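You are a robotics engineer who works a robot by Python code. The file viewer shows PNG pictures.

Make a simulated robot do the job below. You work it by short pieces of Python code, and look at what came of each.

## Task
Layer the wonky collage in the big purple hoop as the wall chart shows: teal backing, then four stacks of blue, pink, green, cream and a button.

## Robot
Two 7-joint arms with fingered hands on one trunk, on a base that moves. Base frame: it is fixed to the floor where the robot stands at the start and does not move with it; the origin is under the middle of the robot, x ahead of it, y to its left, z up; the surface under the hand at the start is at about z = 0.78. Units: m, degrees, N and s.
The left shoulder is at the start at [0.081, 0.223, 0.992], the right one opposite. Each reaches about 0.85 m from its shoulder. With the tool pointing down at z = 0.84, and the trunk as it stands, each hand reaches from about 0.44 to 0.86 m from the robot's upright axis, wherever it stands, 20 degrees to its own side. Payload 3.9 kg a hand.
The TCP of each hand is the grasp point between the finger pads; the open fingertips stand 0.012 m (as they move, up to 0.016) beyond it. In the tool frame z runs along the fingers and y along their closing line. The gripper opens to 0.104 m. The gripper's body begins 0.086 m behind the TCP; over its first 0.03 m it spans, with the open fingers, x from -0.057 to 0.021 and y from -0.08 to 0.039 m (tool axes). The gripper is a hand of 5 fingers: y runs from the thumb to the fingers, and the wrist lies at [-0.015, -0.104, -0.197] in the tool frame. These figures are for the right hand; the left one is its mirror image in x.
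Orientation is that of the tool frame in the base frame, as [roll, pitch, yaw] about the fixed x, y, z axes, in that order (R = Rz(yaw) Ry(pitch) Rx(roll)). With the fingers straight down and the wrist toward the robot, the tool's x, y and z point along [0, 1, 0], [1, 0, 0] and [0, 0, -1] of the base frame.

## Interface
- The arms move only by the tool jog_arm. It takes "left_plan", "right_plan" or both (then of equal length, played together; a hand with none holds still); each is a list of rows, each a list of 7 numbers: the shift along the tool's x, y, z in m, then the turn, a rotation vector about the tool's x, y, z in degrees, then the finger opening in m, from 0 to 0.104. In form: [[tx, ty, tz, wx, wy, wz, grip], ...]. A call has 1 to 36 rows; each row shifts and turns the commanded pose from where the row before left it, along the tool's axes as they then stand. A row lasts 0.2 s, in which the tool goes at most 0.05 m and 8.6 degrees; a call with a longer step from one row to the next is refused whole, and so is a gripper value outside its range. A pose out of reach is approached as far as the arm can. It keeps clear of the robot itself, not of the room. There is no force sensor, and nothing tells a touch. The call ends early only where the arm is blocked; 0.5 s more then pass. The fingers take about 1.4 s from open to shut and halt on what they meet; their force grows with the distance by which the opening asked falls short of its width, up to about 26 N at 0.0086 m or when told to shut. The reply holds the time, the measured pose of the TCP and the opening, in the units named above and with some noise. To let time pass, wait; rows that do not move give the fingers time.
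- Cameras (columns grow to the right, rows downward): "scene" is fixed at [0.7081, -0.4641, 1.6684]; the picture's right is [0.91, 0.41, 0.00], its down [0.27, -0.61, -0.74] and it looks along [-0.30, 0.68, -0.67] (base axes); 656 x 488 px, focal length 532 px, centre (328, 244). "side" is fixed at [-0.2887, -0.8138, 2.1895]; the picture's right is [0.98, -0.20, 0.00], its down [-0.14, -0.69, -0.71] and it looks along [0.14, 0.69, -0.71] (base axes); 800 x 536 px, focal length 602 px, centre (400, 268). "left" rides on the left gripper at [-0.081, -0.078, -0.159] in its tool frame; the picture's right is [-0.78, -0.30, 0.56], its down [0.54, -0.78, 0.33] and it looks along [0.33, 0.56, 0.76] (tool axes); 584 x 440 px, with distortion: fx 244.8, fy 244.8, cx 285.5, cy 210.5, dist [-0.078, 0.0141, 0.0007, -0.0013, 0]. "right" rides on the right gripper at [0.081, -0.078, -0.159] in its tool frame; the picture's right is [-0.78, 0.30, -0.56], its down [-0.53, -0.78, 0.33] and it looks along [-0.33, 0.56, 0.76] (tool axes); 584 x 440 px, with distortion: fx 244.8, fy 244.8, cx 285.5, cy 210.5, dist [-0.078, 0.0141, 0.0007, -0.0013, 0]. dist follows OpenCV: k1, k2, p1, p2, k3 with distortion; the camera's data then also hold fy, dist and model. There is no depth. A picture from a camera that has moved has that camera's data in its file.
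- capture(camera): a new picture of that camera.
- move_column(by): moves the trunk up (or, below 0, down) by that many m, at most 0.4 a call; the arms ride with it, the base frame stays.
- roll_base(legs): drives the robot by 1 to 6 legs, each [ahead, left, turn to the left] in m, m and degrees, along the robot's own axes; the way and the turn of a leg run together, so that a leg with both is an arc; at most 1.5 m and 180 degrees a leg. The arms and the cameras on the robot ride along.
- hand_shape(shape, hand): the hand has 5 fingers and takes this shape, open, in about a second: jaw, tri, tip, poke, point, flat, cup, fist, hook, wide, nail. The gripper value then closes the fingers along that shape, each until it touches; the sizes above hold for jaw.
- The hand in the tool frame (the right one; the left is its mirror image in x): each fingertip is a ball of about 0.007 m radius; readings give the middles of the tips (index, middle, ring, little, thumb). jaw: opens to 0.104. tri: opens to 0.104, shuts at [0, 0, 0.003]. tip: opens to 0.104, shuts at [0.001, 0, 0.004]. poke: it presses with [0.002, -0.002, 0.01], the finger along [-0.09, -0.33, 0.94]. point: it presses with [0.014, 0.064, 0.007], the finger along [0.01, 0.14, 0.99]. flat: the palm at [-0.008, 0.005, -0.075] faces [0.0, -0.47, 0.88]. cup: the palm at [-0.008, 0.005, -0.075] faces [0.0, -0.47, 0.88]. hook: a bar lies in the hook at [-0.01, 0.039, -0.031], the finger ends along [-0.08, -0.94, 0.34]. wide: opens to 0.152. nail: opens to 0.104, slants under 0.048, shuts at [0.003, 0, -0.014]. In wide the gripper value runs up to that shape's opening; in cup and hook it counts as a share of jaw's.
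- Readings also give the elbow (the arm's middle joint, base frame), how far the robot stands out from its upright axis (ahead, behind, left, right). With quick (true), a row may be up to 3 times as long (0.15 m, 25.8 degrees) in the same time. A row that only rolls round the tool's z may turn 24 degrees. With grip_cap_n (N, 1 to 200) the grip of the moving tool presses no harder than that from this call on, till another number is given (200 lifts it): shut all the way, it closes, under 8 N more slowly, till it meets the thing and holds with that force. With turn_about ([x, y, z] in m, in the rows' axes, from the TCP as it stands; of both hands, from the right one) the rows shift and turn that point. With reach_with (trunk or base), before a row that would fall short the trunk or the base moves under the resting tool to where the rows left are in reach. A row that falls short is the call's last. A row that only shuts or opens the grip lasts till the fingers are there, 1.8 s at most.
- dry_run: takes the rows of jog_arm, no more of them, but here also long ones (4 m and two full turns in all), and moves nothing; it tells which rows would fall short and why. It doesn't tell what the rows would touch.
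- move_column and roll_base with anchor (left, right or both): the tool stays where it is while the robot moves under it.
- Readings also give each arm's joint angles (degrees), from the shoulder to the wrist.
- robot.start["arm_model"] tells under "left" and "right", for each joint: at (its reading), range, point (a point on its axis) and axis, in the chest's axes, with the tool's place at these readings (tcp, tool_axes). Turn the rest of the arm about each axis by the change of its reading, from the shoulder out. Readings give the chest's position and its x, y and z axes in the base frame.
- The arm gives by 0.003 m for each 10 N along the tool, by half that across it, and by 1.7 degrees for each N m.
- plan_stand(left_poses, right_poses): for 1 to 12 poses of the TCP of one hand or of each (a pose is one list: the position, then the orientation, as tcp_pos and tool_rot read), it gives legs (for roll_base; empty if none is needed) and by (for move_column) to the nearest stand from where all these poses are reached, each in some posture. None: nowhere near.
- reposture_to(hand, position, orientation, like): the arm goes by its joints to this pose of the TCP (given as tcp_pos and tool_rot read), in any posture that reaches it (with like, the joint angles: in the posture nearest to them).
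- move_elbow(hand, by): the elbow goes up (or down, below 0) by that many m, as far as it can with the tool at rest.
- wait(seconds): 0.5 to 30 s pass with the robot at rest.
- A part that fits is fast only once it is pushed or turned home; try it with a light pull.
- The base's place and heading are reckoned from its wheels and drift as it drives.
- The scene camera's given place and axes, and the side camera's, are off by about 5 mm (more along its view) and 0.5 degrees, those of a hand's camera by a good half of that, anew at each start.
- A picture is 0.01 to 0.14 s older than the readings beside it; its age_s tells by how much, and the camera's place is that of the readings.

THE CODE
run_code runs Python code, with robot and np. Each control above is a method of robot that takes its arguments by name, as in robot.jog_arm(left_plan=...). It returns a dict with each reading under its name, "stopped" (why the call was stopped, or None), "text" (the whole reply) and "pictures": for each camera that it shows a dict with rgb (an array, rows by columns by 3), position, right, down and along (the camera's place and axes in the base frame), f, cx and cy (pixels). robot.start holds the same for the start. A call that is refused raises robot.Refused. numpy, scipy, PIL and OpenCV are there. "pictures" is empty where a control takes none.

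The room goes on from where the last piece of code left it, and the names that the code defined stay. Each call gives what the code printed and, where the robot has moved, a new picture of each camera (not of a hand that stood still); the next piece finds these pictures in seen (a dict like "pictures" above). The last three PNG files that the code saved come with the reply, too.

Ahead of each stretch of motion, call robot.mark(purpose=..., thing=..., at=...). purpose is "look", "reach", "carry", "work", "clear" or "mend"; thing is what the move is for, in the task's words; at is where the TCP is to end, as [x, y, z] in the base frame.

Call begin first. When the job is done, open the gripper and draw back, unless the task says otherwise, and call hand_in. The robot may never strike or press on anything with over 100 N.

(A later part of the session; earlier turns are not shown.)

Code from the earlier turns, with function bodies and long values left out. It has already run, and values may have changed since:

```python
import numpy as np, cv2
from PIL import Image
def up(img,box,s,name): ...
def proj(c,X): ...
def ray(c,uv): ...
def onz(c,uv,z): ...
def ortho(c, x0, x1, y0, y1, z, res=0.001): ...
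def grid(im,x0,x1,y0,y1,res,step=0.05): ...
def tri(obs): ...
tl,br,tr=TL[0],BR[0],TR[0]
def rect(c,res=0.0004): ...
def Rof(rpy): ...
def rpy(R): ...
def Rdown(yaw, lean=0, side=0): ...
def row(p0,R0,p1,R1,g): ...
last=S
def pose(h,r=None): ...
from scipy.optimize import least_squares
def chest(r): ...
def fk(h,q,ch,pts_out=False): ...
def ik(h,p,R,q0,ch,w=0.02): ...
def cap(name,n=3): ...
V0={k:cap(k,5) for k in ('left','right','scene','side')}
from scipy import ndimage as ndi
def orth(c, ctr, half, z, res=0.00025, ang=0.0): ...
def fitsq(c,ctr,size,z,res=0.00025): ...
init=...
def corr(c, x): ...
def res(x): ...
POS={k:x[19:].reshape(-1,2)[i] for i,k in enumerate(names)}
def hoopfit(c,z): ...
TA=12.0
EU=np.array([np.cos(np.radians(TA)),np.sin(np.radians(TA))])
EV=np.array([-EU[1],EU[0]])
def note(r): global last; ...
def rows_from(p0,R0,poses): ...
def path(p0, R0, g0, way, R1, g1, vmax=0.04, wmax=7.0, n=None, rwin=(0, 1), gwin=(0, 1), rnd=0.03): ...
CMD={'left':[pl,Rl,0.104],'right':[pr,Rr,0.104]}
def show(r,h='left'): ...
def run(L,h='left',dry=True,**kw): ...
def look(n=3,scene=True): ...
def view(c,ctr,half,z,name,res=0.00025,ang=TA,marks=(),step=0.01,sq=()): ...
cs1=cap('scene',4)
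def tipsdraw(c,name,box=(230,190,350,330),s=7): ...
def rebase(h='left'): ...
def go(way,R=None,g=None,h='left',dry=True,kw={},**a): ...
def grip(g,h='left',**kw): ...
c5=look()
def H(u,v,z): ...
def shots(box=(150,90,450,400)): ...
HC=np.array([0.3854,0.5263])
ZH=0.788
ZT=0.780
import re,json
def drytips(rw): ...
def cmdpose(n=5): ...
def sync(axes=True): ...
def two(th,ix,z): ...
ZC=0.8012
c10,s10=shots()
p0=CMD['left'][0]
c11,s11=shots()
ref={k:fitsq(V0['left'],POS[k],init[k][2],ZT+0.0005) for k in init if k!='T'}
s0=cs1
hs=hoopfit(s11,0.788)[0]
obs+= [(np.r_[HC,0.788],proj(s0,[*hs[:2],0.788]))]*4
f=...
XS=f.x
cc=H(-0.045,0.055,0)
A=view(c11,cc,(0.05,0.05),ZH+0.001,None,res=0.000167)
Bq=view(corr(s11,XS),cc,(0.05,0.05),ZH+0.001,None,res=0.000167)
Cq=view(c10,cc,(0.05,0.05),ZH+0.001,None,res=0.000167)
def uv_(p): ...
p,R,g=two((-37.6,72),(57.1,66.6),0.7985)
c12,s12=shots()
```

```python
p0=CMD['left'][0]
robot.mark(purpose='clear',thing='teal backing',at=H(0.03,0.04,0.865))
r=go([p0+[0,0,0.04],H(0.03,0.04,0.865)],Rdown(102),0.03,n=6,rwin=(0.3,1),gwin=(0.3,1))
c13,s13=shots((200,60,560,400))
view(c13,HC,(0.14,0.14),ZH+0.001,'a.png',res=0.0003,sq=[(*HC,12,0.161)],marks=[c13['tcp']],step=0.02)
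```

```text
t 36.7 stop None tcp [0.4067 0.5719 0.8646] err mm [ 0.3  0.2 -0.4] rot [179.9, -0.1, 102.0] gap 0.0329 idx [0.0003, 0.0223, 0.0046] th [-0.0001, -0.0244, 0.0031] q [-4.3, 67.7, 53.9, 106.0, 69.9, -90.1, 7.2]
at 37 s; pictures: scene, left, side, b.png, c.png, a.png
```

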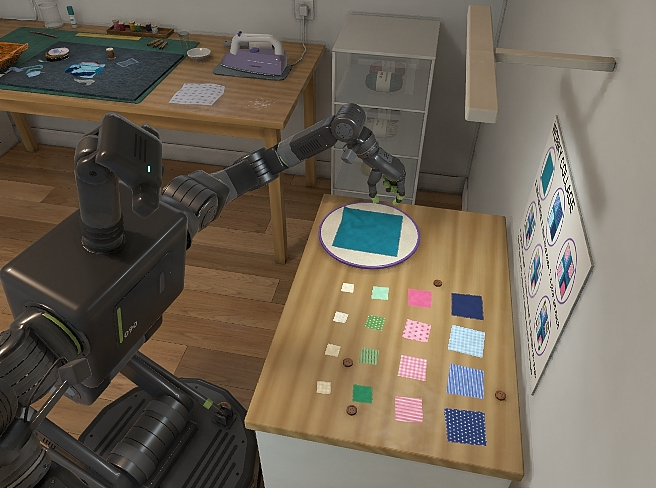

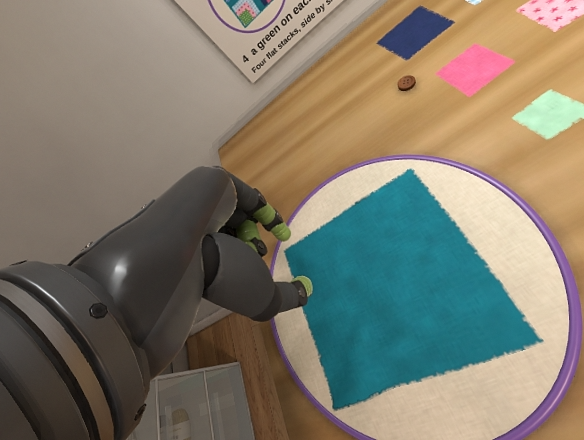

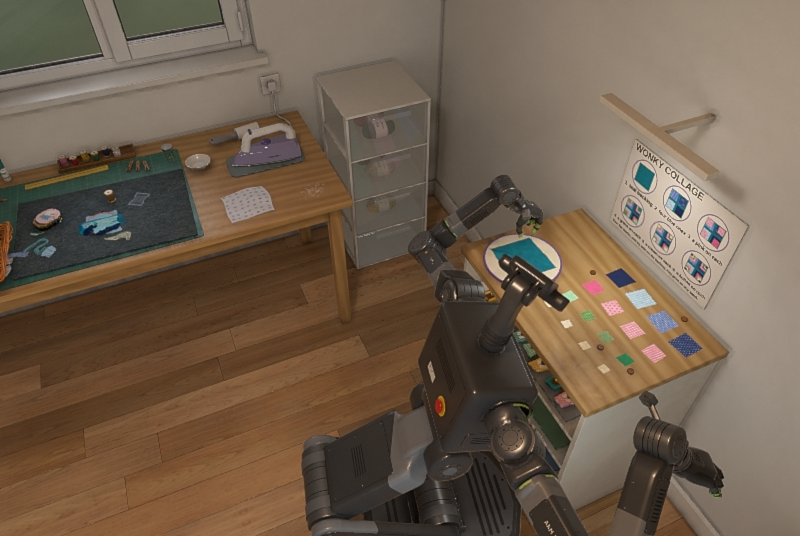

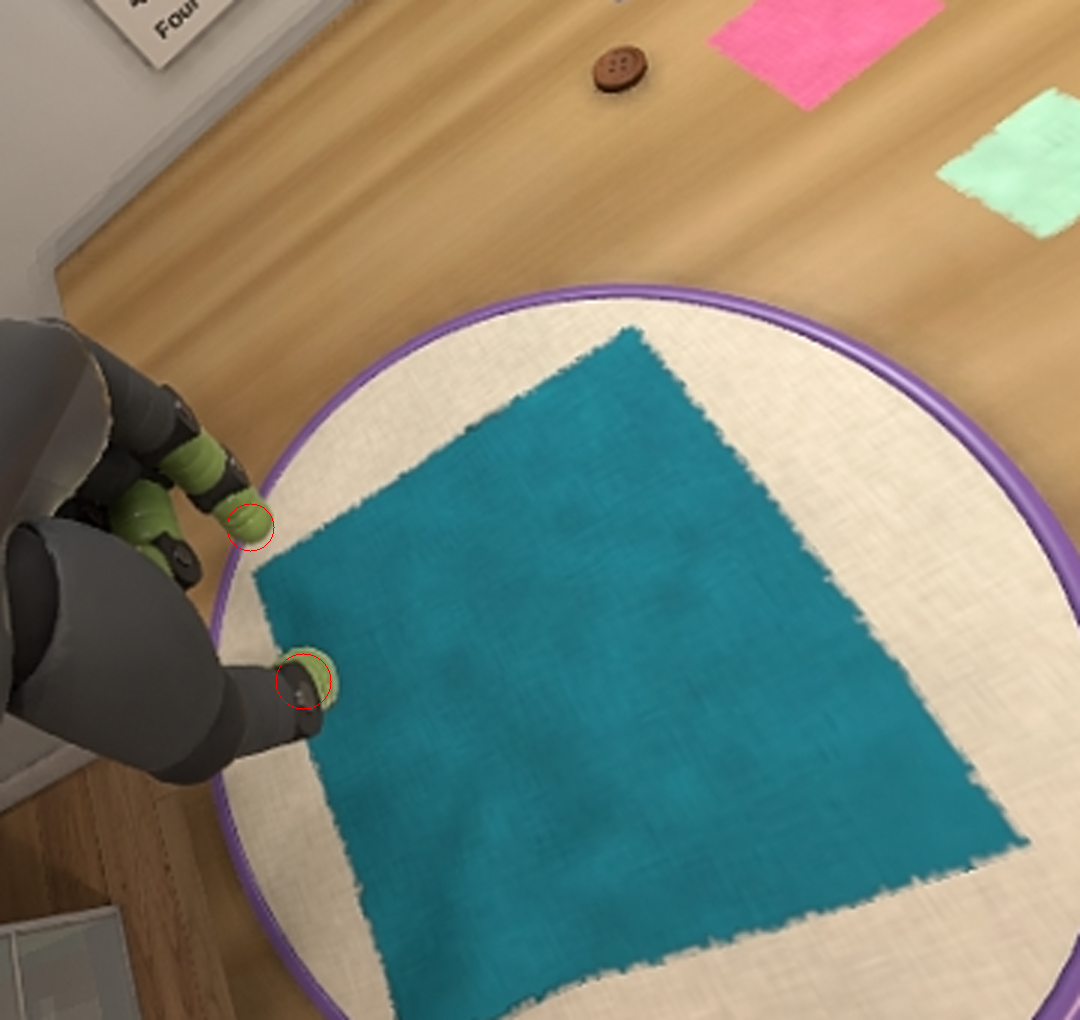

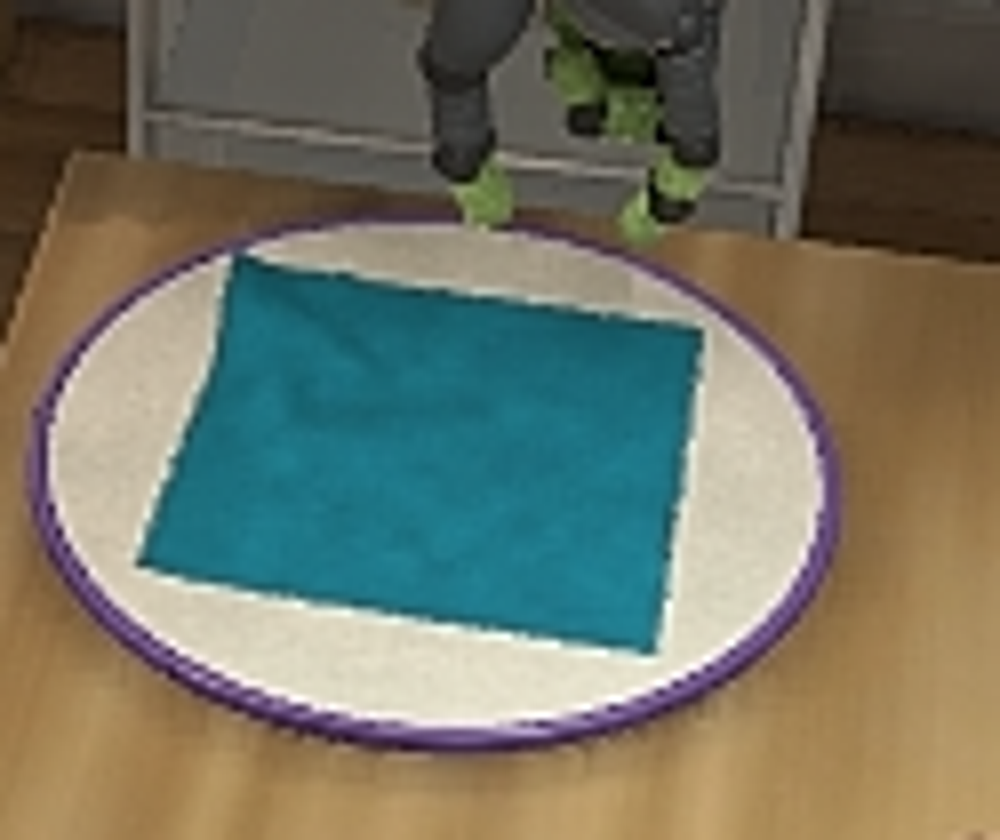

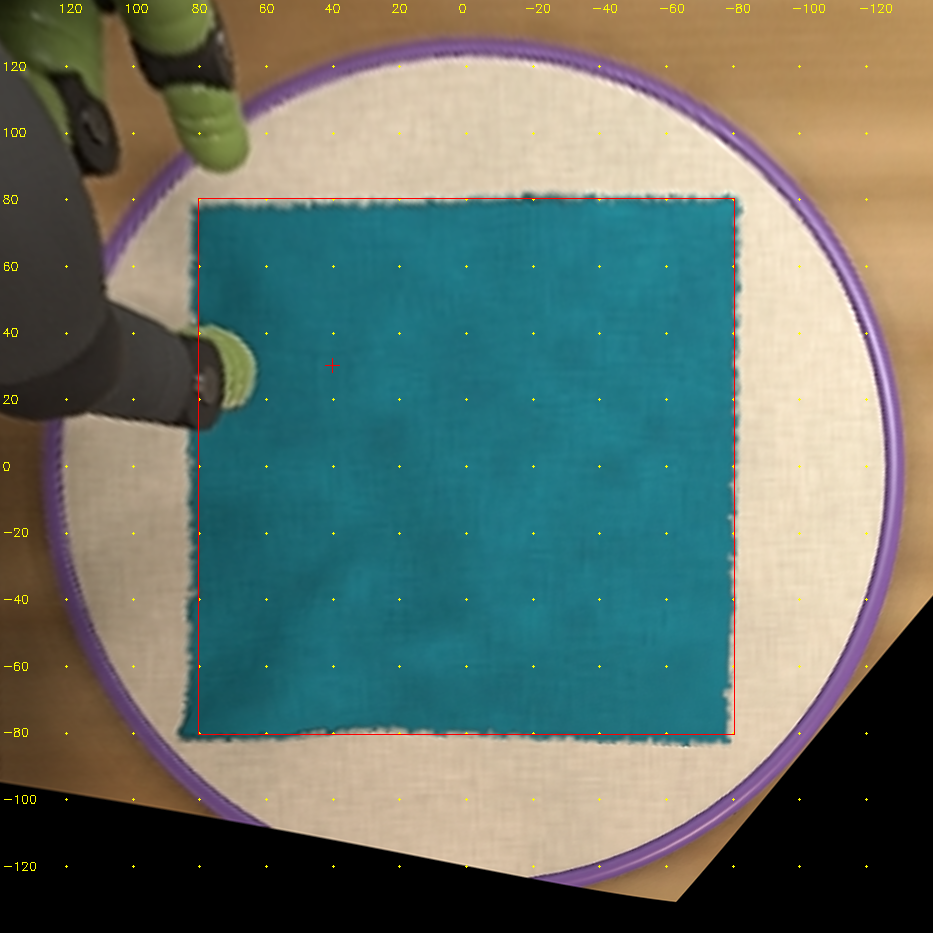

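```python
import matplotlib
```

```text
Traceback (most recent call last):
  File "code31", line 2, in <module>
    import matplotlib
ModuleNotFoundError: No module named 'matplotlib'
at 37 s; pictures: none, as the robot has not moved
```

```python
def sweep(ca,cb,ctr,half,zs,res=0.0005,win=9,hp=6):
    Sc=[]
    for z in zs:
        a=orth(ca,ctr,half,z,res,TA)[0].astype(np.float32).sum(-1); b=orth(cb,ctr,half,z,res,TA)[0].astype(np.float32).sum(-1)
        a=ndi.gaussian_filter(a,0.8)-ndi.gaussian_filter(a,hp); b=ndi.gaussian_filter(b,0.8)-ndi.gaussian_filter(b,hp)
        G=lambda x:ndi.gaussian_filter(x,win)
        Sc.append(G(a*b)/np.sqrt(G(a*a)*G(b*b)+1e-6))
    Sc=np.array(Sc); return np.array(zs)[Sc.argmax(0)],Sc.max(0)
Z,Q=sweep(c12,c13,HC,0.1,np.arange(0.780,0.806,0.0005))
np.set_printoptions(linewidth=200,suppress=True)
print(((Z[20::20,20::20]-0.788)*1000).round(0).astype(int)); print(np.median(Q))
im=cv2.applyColorMap(np.clip((Z-0.784)/0.016*255,0,255).astype(np.uint8),cv2.COLORMAP_JET)[...,::-1].copy(); im[Q<0.4]=0
Image.fromarray(im).resize((802,802)).save('a.png')
view(corr(s13,XS),HC,(0.14,0.14),ZH+0.001,'b.png',res=0.0003,sq=[(*HC,12,0.161)],step=0.02);
```

```text
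[[11  9 18 -5 -3 -3 -2 -2 -2 -2  0  1  1  0 -1 -1 -1 -2 -3 -3]
 [-8 -8 -6 -4 -3 -3 -3 -2 -2 -2 -1  1  1  0 -1  0 -1 -1 -2 -3]
 [-8 -5 -2 -2 -3 -3 -2 -2 -2 -2 -1  1  1  0 -1  0  0  0 -1 -3]
 [-6 -3  8 18 -3  0  0 -1  1  0  1  1  2  1  0  1  1  1  1 -3]
 [-5  0 17 -3 -3 -2 -1  1  2  1 -1  1  2  0  0  1  1  1  1 -2]
 [18 11 18 -3 -2 -1 -2 -1  1 -1 -1  1  1  1  0  1  1  1  1 -1]
 [18  5 -3 18 -1 -1  0 -1  0 -1 -1  0  0  0  0  1  1  1  1 -1]
 [15 -8 -4 -4 -2  1  0  0  1  0  0  0  0  0  1  2  1  1  1 -1]
 [-8 -8  1 -3  0  2  0  1  3  1  0  0  1  1  1  1  2  2  1 -1]
 [-8  0  1  1  1  2  1  1  3  2  2  3  1  1  1  1  2  2  2 -2]
 [-6  2  4 18  1  1  0  1  5  5  5  3  3  2  2  2  2  2  2 -3]
 [ 2 13 18 18  2  1  1  3  5  6  7  3  3  3  3  2  2  2  2  3]
 [18 18 18  8  2  3  5  4  5  6  6  3  4  3  3  2  2  2  2  2]
 [-8 -1 17 -5  3  5  7  4  4  6  7  6  5  5  4  4  2  2  0 18]
 [-6  3 18  1  7  8  7  6  6  7  7  7  5  5  5  4  3  2 -2 18]
 [17  4  7  9 11 11 11  9  9  5  5  5  5  4  4  3  2  2 -1 18]
 [14  5 11 14 12  7  4  5  6  7  7  6  5  5  4 -4  3 -1 -8 18]
 [13 11 13 14 12  6  4  5  6  7  7  6  5  5  3  2  8 -7 18 18]
 [ 6 11 13 13 11  6  4  5  6  6  6  5  5  2 -3 -1 18 -2 -8 18]
 [ 4  9 13 13  9 10  5  6  5  2  2  2  0 -4 -4 -8 18 18 18 18]]
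0.8327564
at 37 s; pictures: a.png, b.png
```

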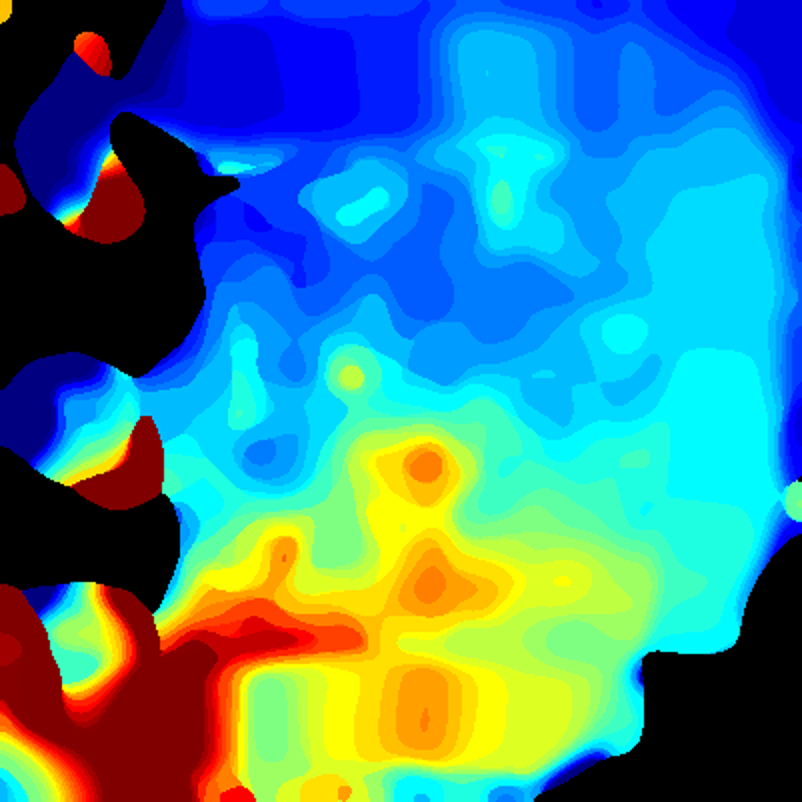

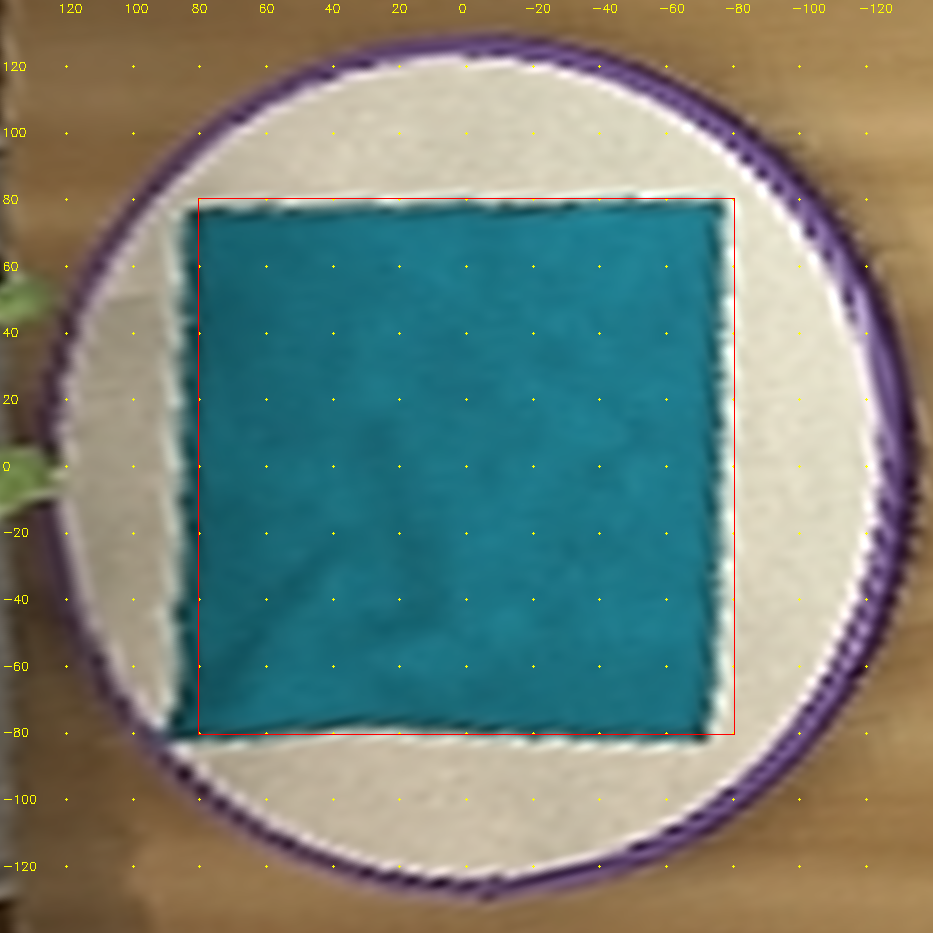

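```python
def chart(c,a0,a1,b0,b1,res=0.00012):
    a=np.arange(a0,a1,res); b=np.arange(b0,b1,res); Bq,Aq=np.meshgrid(b,a,indexing='ij')
    X=tl+Aq[...,None]*np.array([np.sin(np.radians(12)),-np.cos(np.radians(12)),0])+Bq[...,None]*np.array([0,0,-1.])
    uv=proj(c,X).astype(np.float32); return cv2.remap(c['rgb'],uv[...,0],uv[...,1],cv2.INTER_CUBIC)
Image.fromarray(chart(c5,0.02,0.13,0.17,0.28)).save('a.png')
Image.fromarray(chart(V0['right'],0.31,0.42,0.17,0.28)).save('b.png')
print({k:v.round(4) for k,v in ref.items()})
```

```text
{'b1': array([ 0.6712,  0.3895, 14.2973,  0.0686]), 'b2': array([0.6935, 0.2929, 6.5188, 0.0691]), 'b3': array([ 0.7143,  0.194 , 10.9558,  0.0684]), 'b4': array([ 0.7364,  0.0992, 17.868 ,  0.0699]), 'p1': array([ 0.5681,  0.3674, 15.2557,  0.0519]), 'p2': array([0.5902, 0.2748, 6.502 , 0.0517]), 'p3': array([ 0.6106,  0.1813, 11.6519,  0.0525]), 'p4': array([ 0.6314,  0.0892, 19.4963,  0.0508]), 'g1': array([ 0.4816,  0.3455, 17.3687,  0.037 ]), 'g2': array([0.5012, 0.259 , 7.4864, 0.0372]), 'g3': array([ 0.5206,  0.1712, 12.2463,  0.0373]), 'g4': array([ 0.5408,  0.0837, 17.7807,  0.0365]), 'c1': array([ 0.4078,  0.3302, 13.2627,  0.0262]), 'c2': array([0.4275, 0.2416, 7.3735, 0.0267]), 'c3': array([ 0.4474,  0.1541, 10.2773,  0.0272]), 'c4': array([ 0.4674,  0.0661, 20.1283,  0.0263])}
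at 37 s; pictures: a.png, b.png
```

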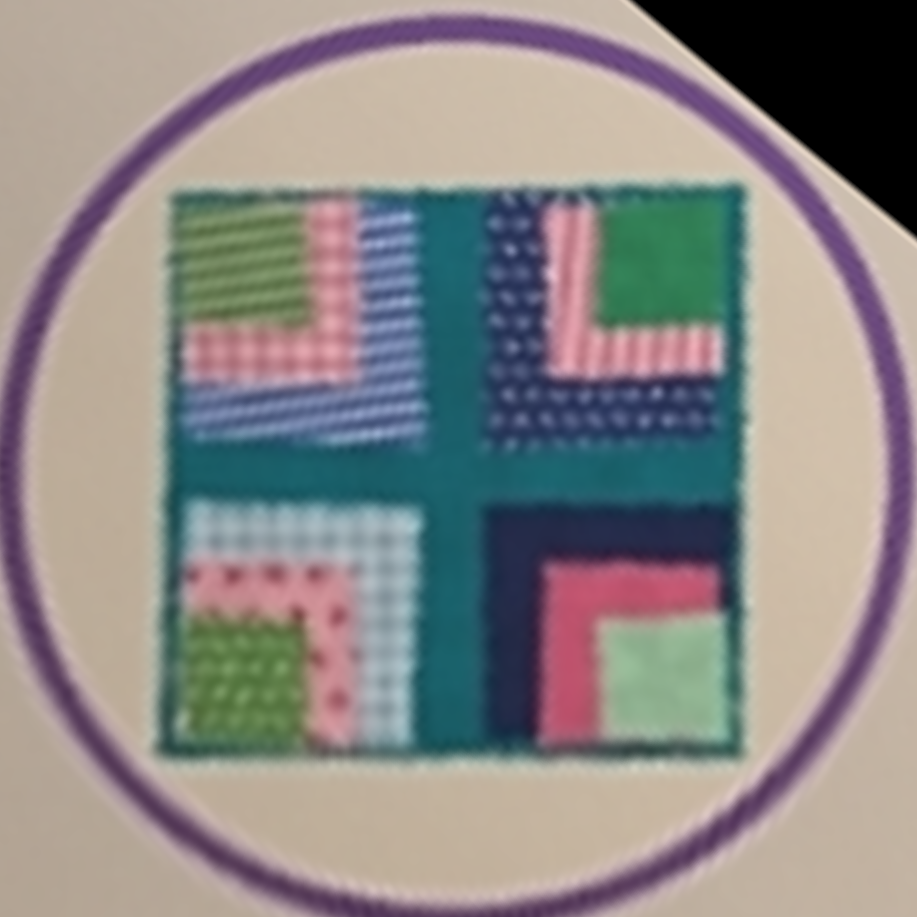

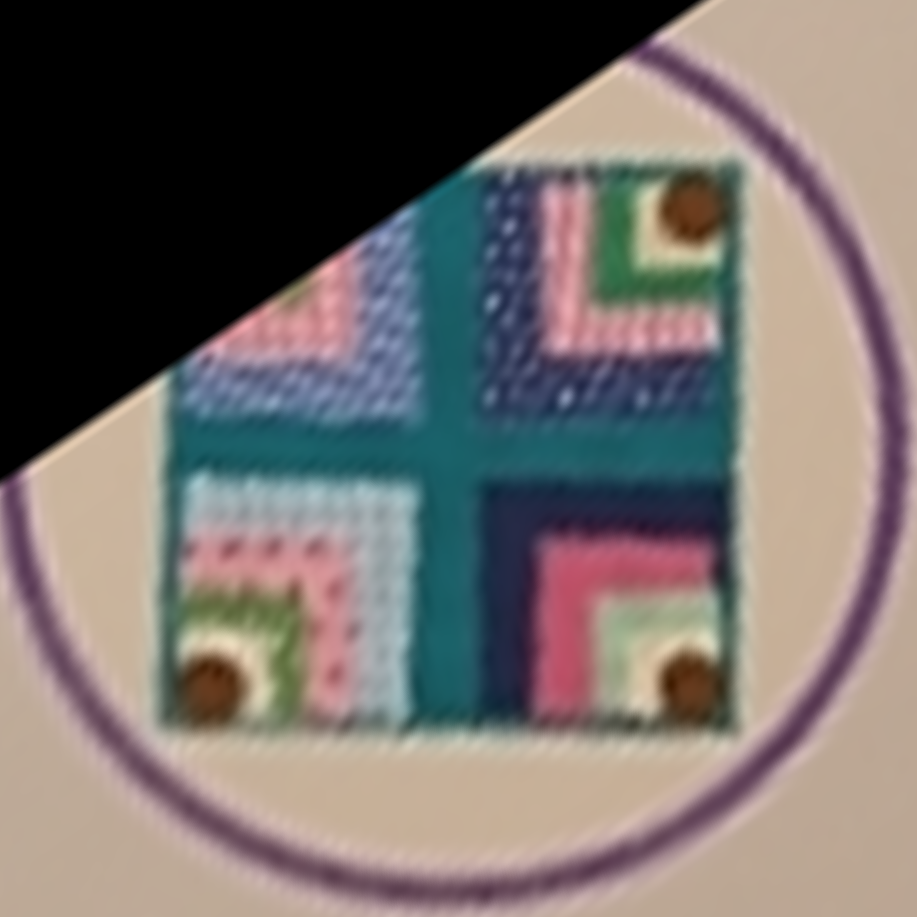

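```python
BT={'n1':(0.594,0.428),'n2':(0.785,0.187),'n3':(0.487,0.137),'n4':(0.533,0.040)}
def tryreach(xy,yaw,z=0.792):
    p0,R0,g0=CMD['left']
    L=path(p0,R0,g0,[[*xy,0.86],[*xy,z]],Rdown(yaw),0.02,rwin=(0,0.8))
    t=robot.dry_run(left_plan=rows_from(p0,R0,L))['text'].split('\n')[0]
    return 'ok' if 'every row' in t else t[28:130]
for k in ['b1','b2','b3','b4','p2','p3','p4','g3','g4','c1','c2','c3','c4']:
    print(k,[(dy,tryreach(ref[k][:2],ref[k][2]+dy)) for dy in (90,45,0)])
for k in BT: print(k,[(y,tryreach(BT[k],y)) for y in (102,75,50)])
```

```text
b1 [(90, 'ok'), (45, 'ok'), (0, 'row 17, 21 (row 17: joint 1, 2 at its end (1 is at the shoulder); short by 0.013 m and 1.0 degrees; th')]
b2 [(90, 'ok'), (45, 'ok'), (0, 'row 18, 19, 20 (row 18: joint 1, 2 at its end (1 is at the shoulder); short by 0.012 m and 2.0 degrees')]
b3 [(90, 'row 16, 19 (row 16: joint 1, 2 at its end (1 is at the shoulder); short by 0.013 m and 0.0 degrees; an'), (45, 'ok'), (0, 'row 16, 17, 18, 19 (row 16: joint 1, 2 at its end (1 is at the shoulder); short by 0.006 m and 1.0 deg')]
b4 [(90, 'row 16, 17, 18, 19 (row 16: joint 1, 2 at its end (1 is at the shoulder); short by 0.028 m and 0.0 deg'), (45, 'row 17, 18, 19 (row 17: joint 1, 2 at its end (1 is at the shoulder); short by 0.021 m and 1.0 degrees'), (0, 'row 16, 17, 18, 19 (row 16: joint 1, 2 at its end (1 is at the shoulder); short by 0.027 m and 4.0 deg')]
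p2 [(90, 'ok'), (45, 'ok'), (0, 'ok')]
p3 [(90, 'ok'), (45, 'ok'), (0, 'ok')]
p4 [(90, 'row 16, 17, 18 (row 16: joint 1, 2 at its end (1 is at the shoulder); short by 0.032 m and 0.0 degrees'), (45, 'ok'), (0, 'row 17, 20 (row 17: joint 1, 2 at its end (1 is at the shoulder); short by 0.013 m and 0.0 degrees; an')]
g3 [(90, 'ok'), (45, 'ok'), (0, 'ok')]
g4 [(90, 'row 16, 17 (row 16: joint 1, 2 at its end (1 is at the shoulder); short by 0.026 m and 0.0 degrees; an'), (45, 'ok'), (0, 'ok')]
c1 [(90, 'ok'), (45, 'ok'), (0, 'ok')]
c2 [(90, 'ok'), (45, 'ok'), (0, 'ok')]
c3 [(90, 'ok'), (45, 'ok'), (0, 'ok')]
c4 [(90, 'row 16, 17, 19 (row 16: joint 2 at its end (1 is at the shoulder); short by 0.019 m and 0.0 degrees; a'), (45, 'ok'), (0, 'ok')]
n1 [(102, 'ok'), (75, 'ok'), (50, 'ok')]
n2 [(102, 'row 16, 17, 18 (row 16: joint 1, 2 at its end (1 is at the shoulder); short by 0.032 m and 0.0 degrees'), (75, 'row 16, 17, 18 (row 16: joint 1, 2 at its end (1 is at the shoulder); short by 0.016 m and 0.0 degrees'), (50, 'row 16, 17, 18 (row 16: joint 1, 2 at its end (1 is at the shoulder); short by 0.03 m and 2.0 degrees;')]
n3 [(102, 'ok'), (75, 'ok'), (50, 'ok')]
n4 [(102, 'row 16, 17, 18, 19 (row 16: joint 2 at its end (1 is at the shoulder); short by 0.008 m and 0.0 degree'), (75, 'row 18, 20 (row 18: joint 1, 2 at its end (1 is at the shoulder); short by 0.011 m and 0.0 degrees; an'), (50, 'ok')]
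at 37 s; pictures: scene, side
```

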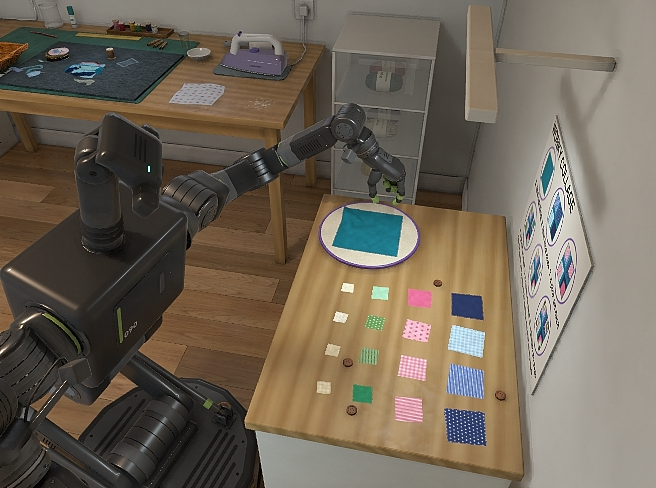

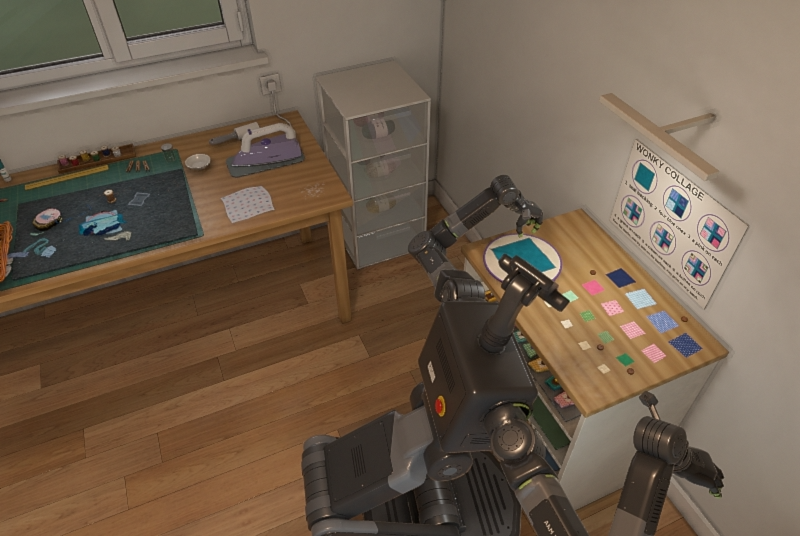

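```python
def tryreach2(xy,yaw,sh,z=0.792):
    p0,R0,g0=CMD['left']; xy=np.array(xy)+sh*EV; hc=HC+sh*EV
    L=path(p0,R0,g0,[[*hc,0.85]],R0,0.02,n=3)
    L+=path(L[-1][0],R0,g0,[[*xy,0.85],[*xy,z]],Rdown(yaw),0.02,rwin=(0,0.8),vmax=0.045)
    t=robot.dry_run(left_plan=rows_from(p0,R0,L))['text'].split('\n')[0]
    m=re.search(r'short by ([\d.]+) m',t)
    return 'ok' if 'every row' in t else (m.group(1) if m else t[:80])
for sh in (0.06,0.1,0.14):
    print(sh,{k:tryreach2(ref[k][:2],ref[k][2]+90,sh) for k in ['b1','b2','b3','b4','p4','g4','c4']},{k:[tryreach2(BT[k],y,sh) for y in (102,70)] for k in ('n2','n4')},
      [tryreach2(HC+a*0.066*EU+b*0.066*EV,102,sh) for a in (-1,1) for b in (-1,1)])
print(onz(cs1,np.array([[247,400],[246,440],[225,385],[205,378]]),0.28).round(2))
print('table corners',onz(corr(cs1,XS),np.array([[245,422],[524,476],[323,195],[505,216]]),0.78).round(3))
```

```text
0.06 {'b1': 'ok', 'b2': 'ok', 'b3': 'ok', 'b4': '0.006', 'p4': 'ok', 'g4': 'ok', 'c4': 'ok'} {'n2': ['0.022', '0.015'], 'n4': ['ok', 'ok']} ['ok', 'ok', 'ok', 'ok']
0.1 {'b1': 'ok', 'b2': 'ok', 'b3': 'ok', 'b4': '0.006', 'p4': 'ok', 'g4': 'ok', 'c4': 'ok'} {'n2': ['0.022', '0.017'], 'n4': ['ok', 'ok']} ['ok', 'ok', 'ok', 'ok']
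0.14 {'b1': 'ok', 'b2': 'ok', 'b3': 'ok', 'b4': 'ok', 'p4': 'ok', 'g4': 'ok', 'c4': 'ok'} {'n2': ['ok', 'ok'], 'n4': ['ok', 'ok']} ['ok', 'ok', 'ok', 'ok']
[[ 0.14  0.22  0.28]
 [ 0.2   0.11  0.28]
 [ 0.05  0.24  0.28]
 [-0.02  0.24  0.28]]
table corners [[ 0.368 -0.06   0.78 ]
 [ 0.85   0.049  0.78 ]
 [ 0.209  0.63   0.78 ]
 [ 0.691  0.75   0.78 ]]
at 37 s; pictures: scene, side
```

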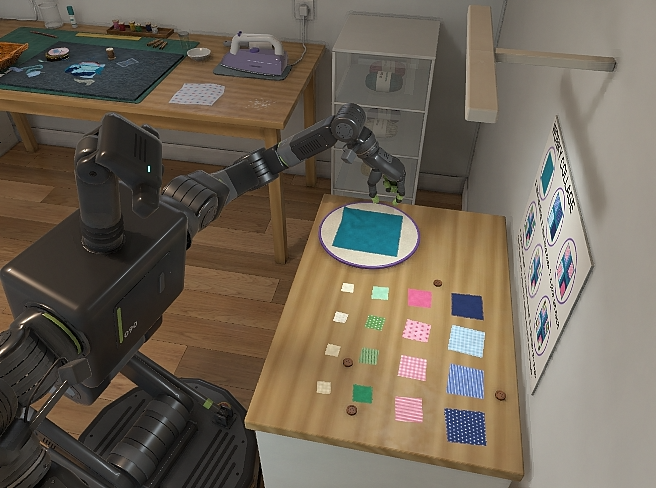

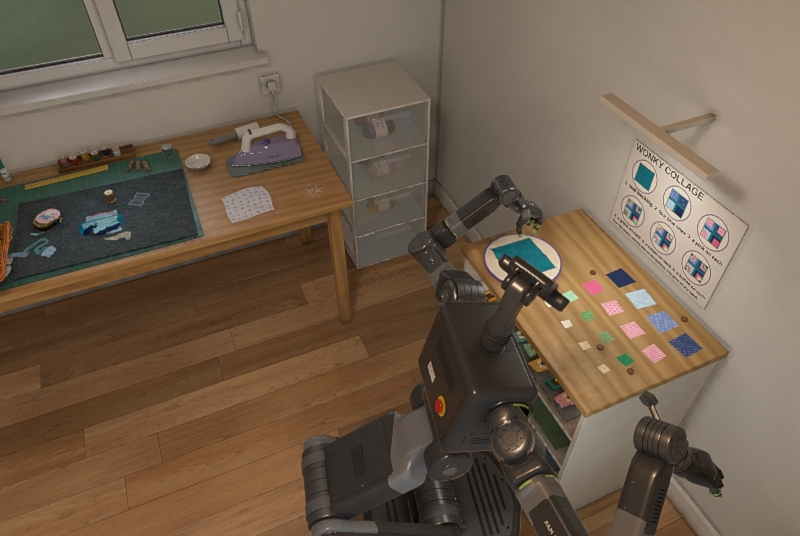

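```python
sh=0.15
robot.mark(purpose='reach',thing='blue patch',at=[0.671,0.3895,0.79])
r=note(robot.roll_base(legs=[[float(-sh*EV[0]),float(-sh*EV[1]),0.0]])); print(r['text'])
sync()
c14=look(); s14=cap('scene',4)
for k in ('b1','b2','p1','p2','g1','g2','c1','c2'):
    f=fitsq(c14,ref[k][:2],init[k][2],ZT+0.0005)
    print(k,None if f is None else ((f-ref[k])*[1000,1000,1,1000]).round(1))
print(hoopfit(c14,0.788),HC)
```

```text
time: 38.5
left_tcp_pos: [0.4398, 0.4216, 0.8655]
left_tool_rot: [179.8, -0.1, 101.7]
left_finger_gap: 0.0293
left_shape: tip
left_fingertips: [[0.0002, 0.0222, 0.0038], [0.0084, -0.0033, -0.0471], [0.0247, -0.0077, -0.0545], [0.0359, -0.0074, -0.0622], [0.0004, -0.0227, 0.003]]
left_joint angles: [-4.3, 67.7, 53.9, 106.0, 69.9, -90.1, 7.2]
left_elbow: [0.0919, 0.3826, 0.8824]
right_tcp_pos: [0.4077, -0.5122, 0.9993]
right_tool_rot: [-180.0, -0.2, 79.9]
right_finger_gap: 0.1037
right_shape: jaw
right_fingertips: [[0.0059, 0.0578, 0.0028], [-0.0113, 0.0587, 0.0031], [-0.028, 0.0593, -0.0002], [-0.0427, 0.0577, -0.0191], [0.0, -0.0588, 0.0023]]
right_joint angles: [131.2, 85.8, -69.0, 128.2, -88.0, 103.1, -130.0]
right_elbow: [0.1439, -0.6943, 1.0168]
trunk travel left (down, up): [-0.125, 0.266]
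robot x, y, heading: [0.0285, -0.1483, 0.0]
stands out: [0.455, 0.44, 0.637, 0.617]
chest position: [0.0734, -0.1486, 1.0012]
chest axes: [[0.9686, -0.0035, -0.2484], [0.0037, 1.0, 0.0002], [0.2484, -0.0011, 0.9686]]
sync: cmd-mine mm [  32.9 -149.8   -0.5] meas-cmd [ 0.5 -0.3  1. ] rpy [179.9    0.01 101.71]
b1 [ 0.5 -3.8 -0.3  0. ]
b2 [-0.4 -3.8  0.1 -0.2]
p1 [ 0.2 -3.2 -0.6 -0.1]
p2 [-0.5 -3.3 -0.5 -0.2]
g1 [ 0.2 -2.8 -0.4  0.1]
g2 [-0.4 -2.9 -0.2 -0.2]
c1 [ 0.1 -2.5 -0.1  0.1]
c2 [-0.2 -2.5 -0.5 -0. ]
(array([0.3858, 0.5245, 0.1243]), 40, np.float64(0.0003)) [0.3854 0.5263]
at 38 s; pictures: scene, right, left, side
```

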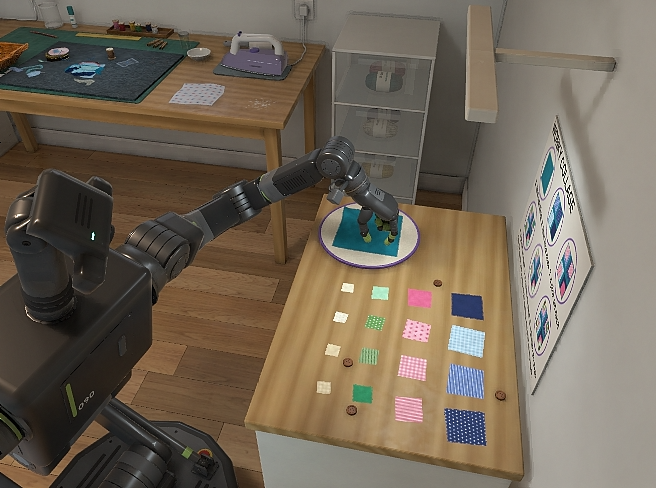

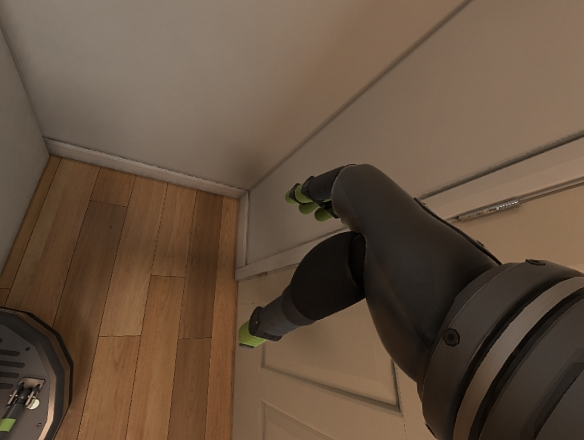

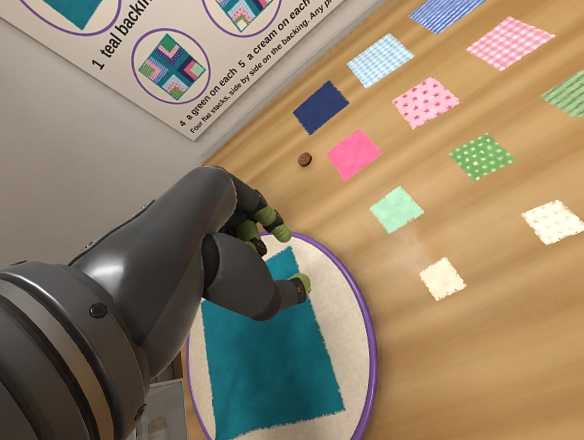

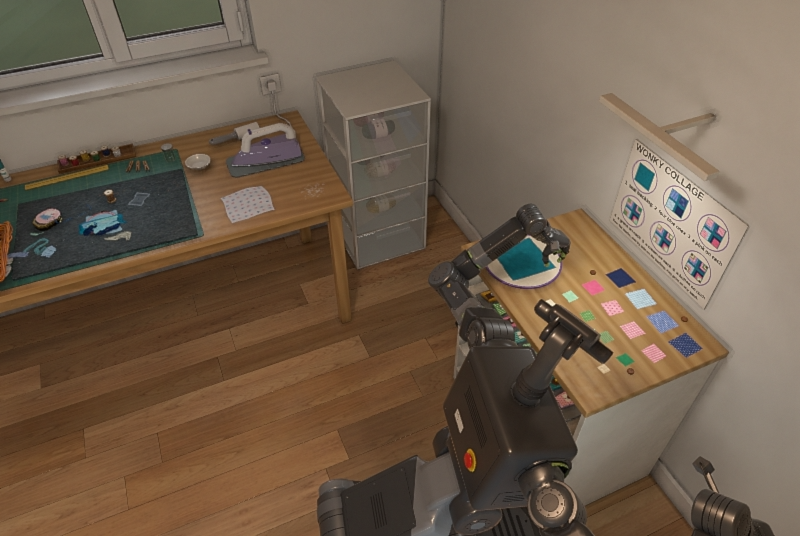

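```python
ks=('b1','b2','p1','p2','g1','g2','c1','c2')
A=np.array([ref[k][:2] for k in ks]+[HC]); Bm=np.array([fitsq(c14,ref[k][:2],init[k][2],ZT+0.0005)[:2] for k in ks]+[hoopfit(c14,0.788)[0][:2]])
a=A-A.mean(0); b=Bm-Bm.mean(0); th=np.arctan2(np.sum(a[:,0]*b[:,1]-a[:,1]*b[:,0]),np.sum(a*b)); M=np.array([[np.cos(th),-np.sin(th)],[np.sin(th),np.cos(th)]])
T2=lambda p:M@(np.array(p[:2])-A.mean(0))+Bm.mean(0)
print(np.degrees(th),(np.array([T2(p) for p in A])-Bm).round(4).tolist())
for k in ref: ref[k]=np.r_[T2(ref[k]),ref[k][2]+np.degrees(th),ref[k][3]]
BT={k:T2(v) for k,v in BT.items()}
HC=T2(HC); TA=12+np.degrees(th); EU=np.array([np.cos(np.radians(TA)),np.sin(np.radians(TA))]); EV=np.array([-EU[1],EU[0]])
obs=[(np.r_[T2(X),X[2]],uv) for X,uv in obs]
f=least_squares(lambda x:np.r_[np.concatenate([(proj(corr(s0,x),X)-uv)/0.2 for X,uv in obs]),x[:3]/0.006,x[3:]/0.01],np.zeros(6),x_scale=0.001); XS=f.x
def view(c,ctr,half,z,name,res=0.00025,ang=None,marks=(),step=0.01,sq=(),_v=view): return _v(c,ctr,half,z,name,res,TA if ang is None else ang,marks,step,sq)
def two(th,ix,z):
    th=np.array(th)/1000; ix=np.array(ix)/1000; m=(th+ix)/2; d=ix-th
    return np.array(H(m[0],m[1],z)),Rdown(90+TA+np.degrees(np.arctan2(d[1],d[0]))),float(np.clip(np.linalg.norm(d)-0.0145,0,0.104))
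def scenecrop(s,X,name=None,hw=(40,32),sc=12):
    uv=proj(corr(s,XS),X).round().astype(int); x0,y0=uv[0]-hw[0],uv[1]-hw[1]
    im=cv2.resize(s['rgb'][y0:y0+2*hw[1],x0:x0+2*hw[0]],None,fx=sc,fy=sc,interpolation=cv2.INTER_CUBIC)
    if name: Image.fromarray(im).save(name)
    return im
def reach(k,gap,zp=0.7895,zc=0.845):
    x,y,an,s=ref[k]; p0=CMD['left'][0]
    robot.mark(purpose='reach',thing=NAME[k[0]],at=[float(x),float(y),0.7915])
    way=[[x,y,zc-0.01],[x,y,zp]]
    if p0[2]<zc-0.01: way=[[p0[0],p0[1],zc]]+way
    L=path(*CMD['left'],way,Rdown(90+an),gap,rwin=(0.1,0.8),gwin=(0.15,0.6),vmax=0.045)
    # soften the landing
    pl_=L[-1]; L=L[:-1]+[(pl_[0]+[0,0,0.005],pl_[1],pl_[2]),pl_]
    return run(L)
NAME={'b':'blue patch','p':'pink patch','g':'green patch','c':'cream patch','n':'button'}
r=reach('b1',0.018)
c=look(); view(c,ref['b1'],0.06,ZT+0.0005,'a.png',res=0.00015,sq=[ref['b1']],marks=[c['tcp']])
```

```text
-0.2688662983287678 [[-0.0003, 0.0001], [0.0002, 0.0], [-0.0, 0.0], [0.0002, 0.0], [-0.0001, 0.0001], [0.0, 0.0001], [-0.0002, 0.0001], [-0.0002, -0.0], [0.0005, -0.0005]]
t 40.9 stop None tcp [0.6729 0.3854 0.7929] err mm [ 1.4 -0.5  3.4] rot [179.8, 0.2, 104.3] gap 0.0175 idx [-0.0003, 0.0152, 0.0047] th [0.0001, -0.0166, 0.0023] q [-43.0, 122.2, 33.1, 68.3, 105.3, -35.4, 19.5]
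at 41 s; pictures: scene, left, side, a.png
```

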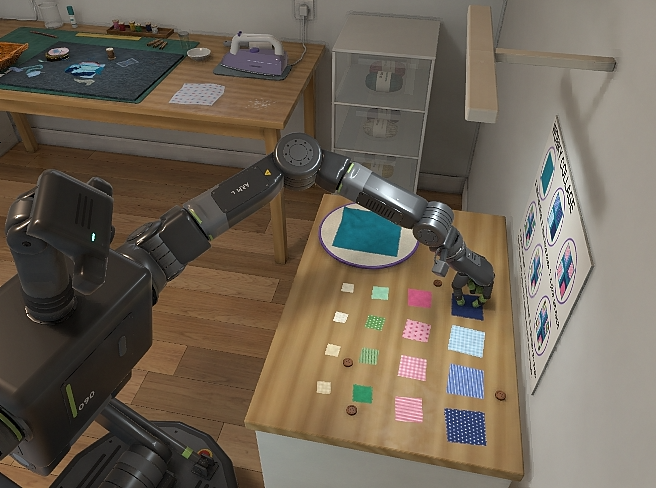

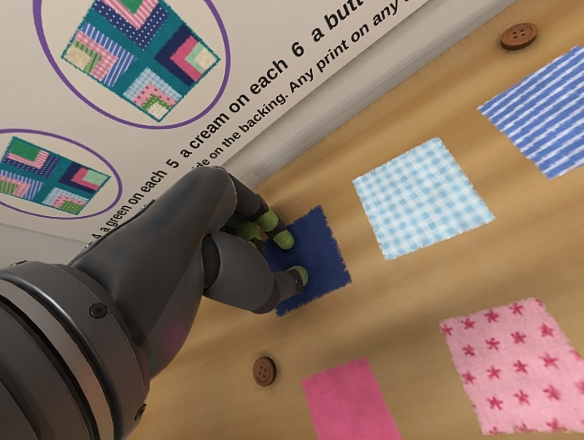

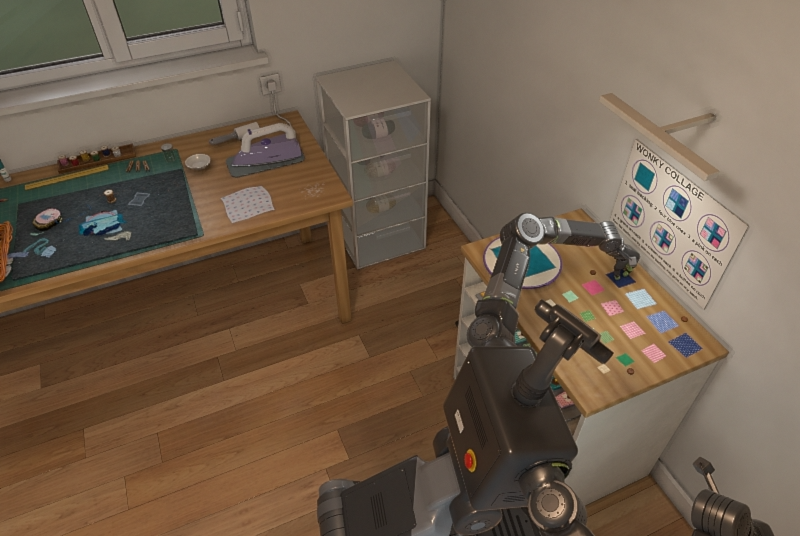

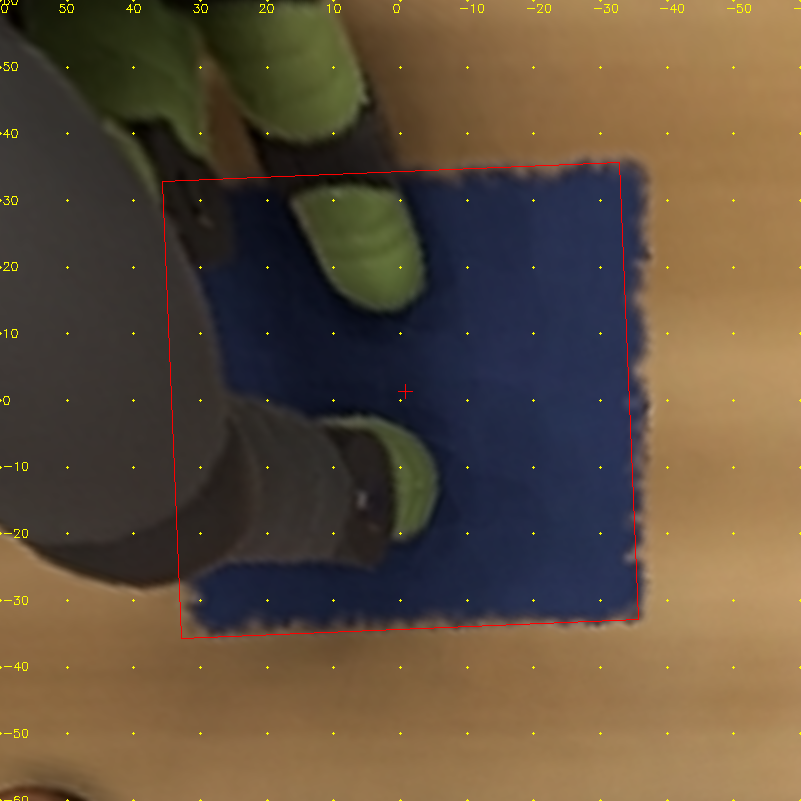

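```python
GR={}
GR['b1']=(c['tcp'].copy(),last['left_tool_rot'][2])
def pinchlift(k,z=0.835):
    p,R,g=CMD['left']
    run([(p,R,0.0),(p,R,0.0)],dry=False)
    robot.mark(purpose='carry',thing=NAME[k[0]],at=H(*TG[k],0.803))
    return go([[p[0],p[1],z]],n=4)
BC=np.array([-0.0007,0.0012])
SG={'1':(-1,-1),'2':(-1,1),'3':(1,1),'4':(1,-1)}
TG={'b'+i:BC+0.0425*np.array(s) for i,s in SG.items()}
r=pinchlift('b1')
def held(n1='a.png',n2='b.png'):
    c=look(); tipsdraw(c,n1,box=(220,170,400,350),s=5); s=cap('scene',4); scenecrop(s,c['tcp']-[0,0,0.015],n2); return c,s
c,s=held()
```

```text
t 41.9 stop None tcp [0.6735 0.3842 0.7928] err mm [ 2.  -1.7  3.3] rot [179.7, 0.2, 104.2] gap 0.0 idx [-0.0009, 0.0065, 0.0051] th [0.0004, -0.0083, 0.0042] q [-43.0, 122.3, 33.1, 68.3, 105.4, -35.5, 19.5]
t 43.9 stop None tcp [0.6717 0.3846 0.8334] err mm [ 0.2 -1.3 -1.6] rot [179.9, 0.2, 104.2] gap 0.0 idx [-0.0013, 0.0057, 0.0041] th [0.0007, -0.0068, 0.004] q [-37.8, 121.9, 33.7, 68.4, 105.8, -41.1, 17.9]
at 44 s; pictures: scene, left, side, a.png, b.png
```

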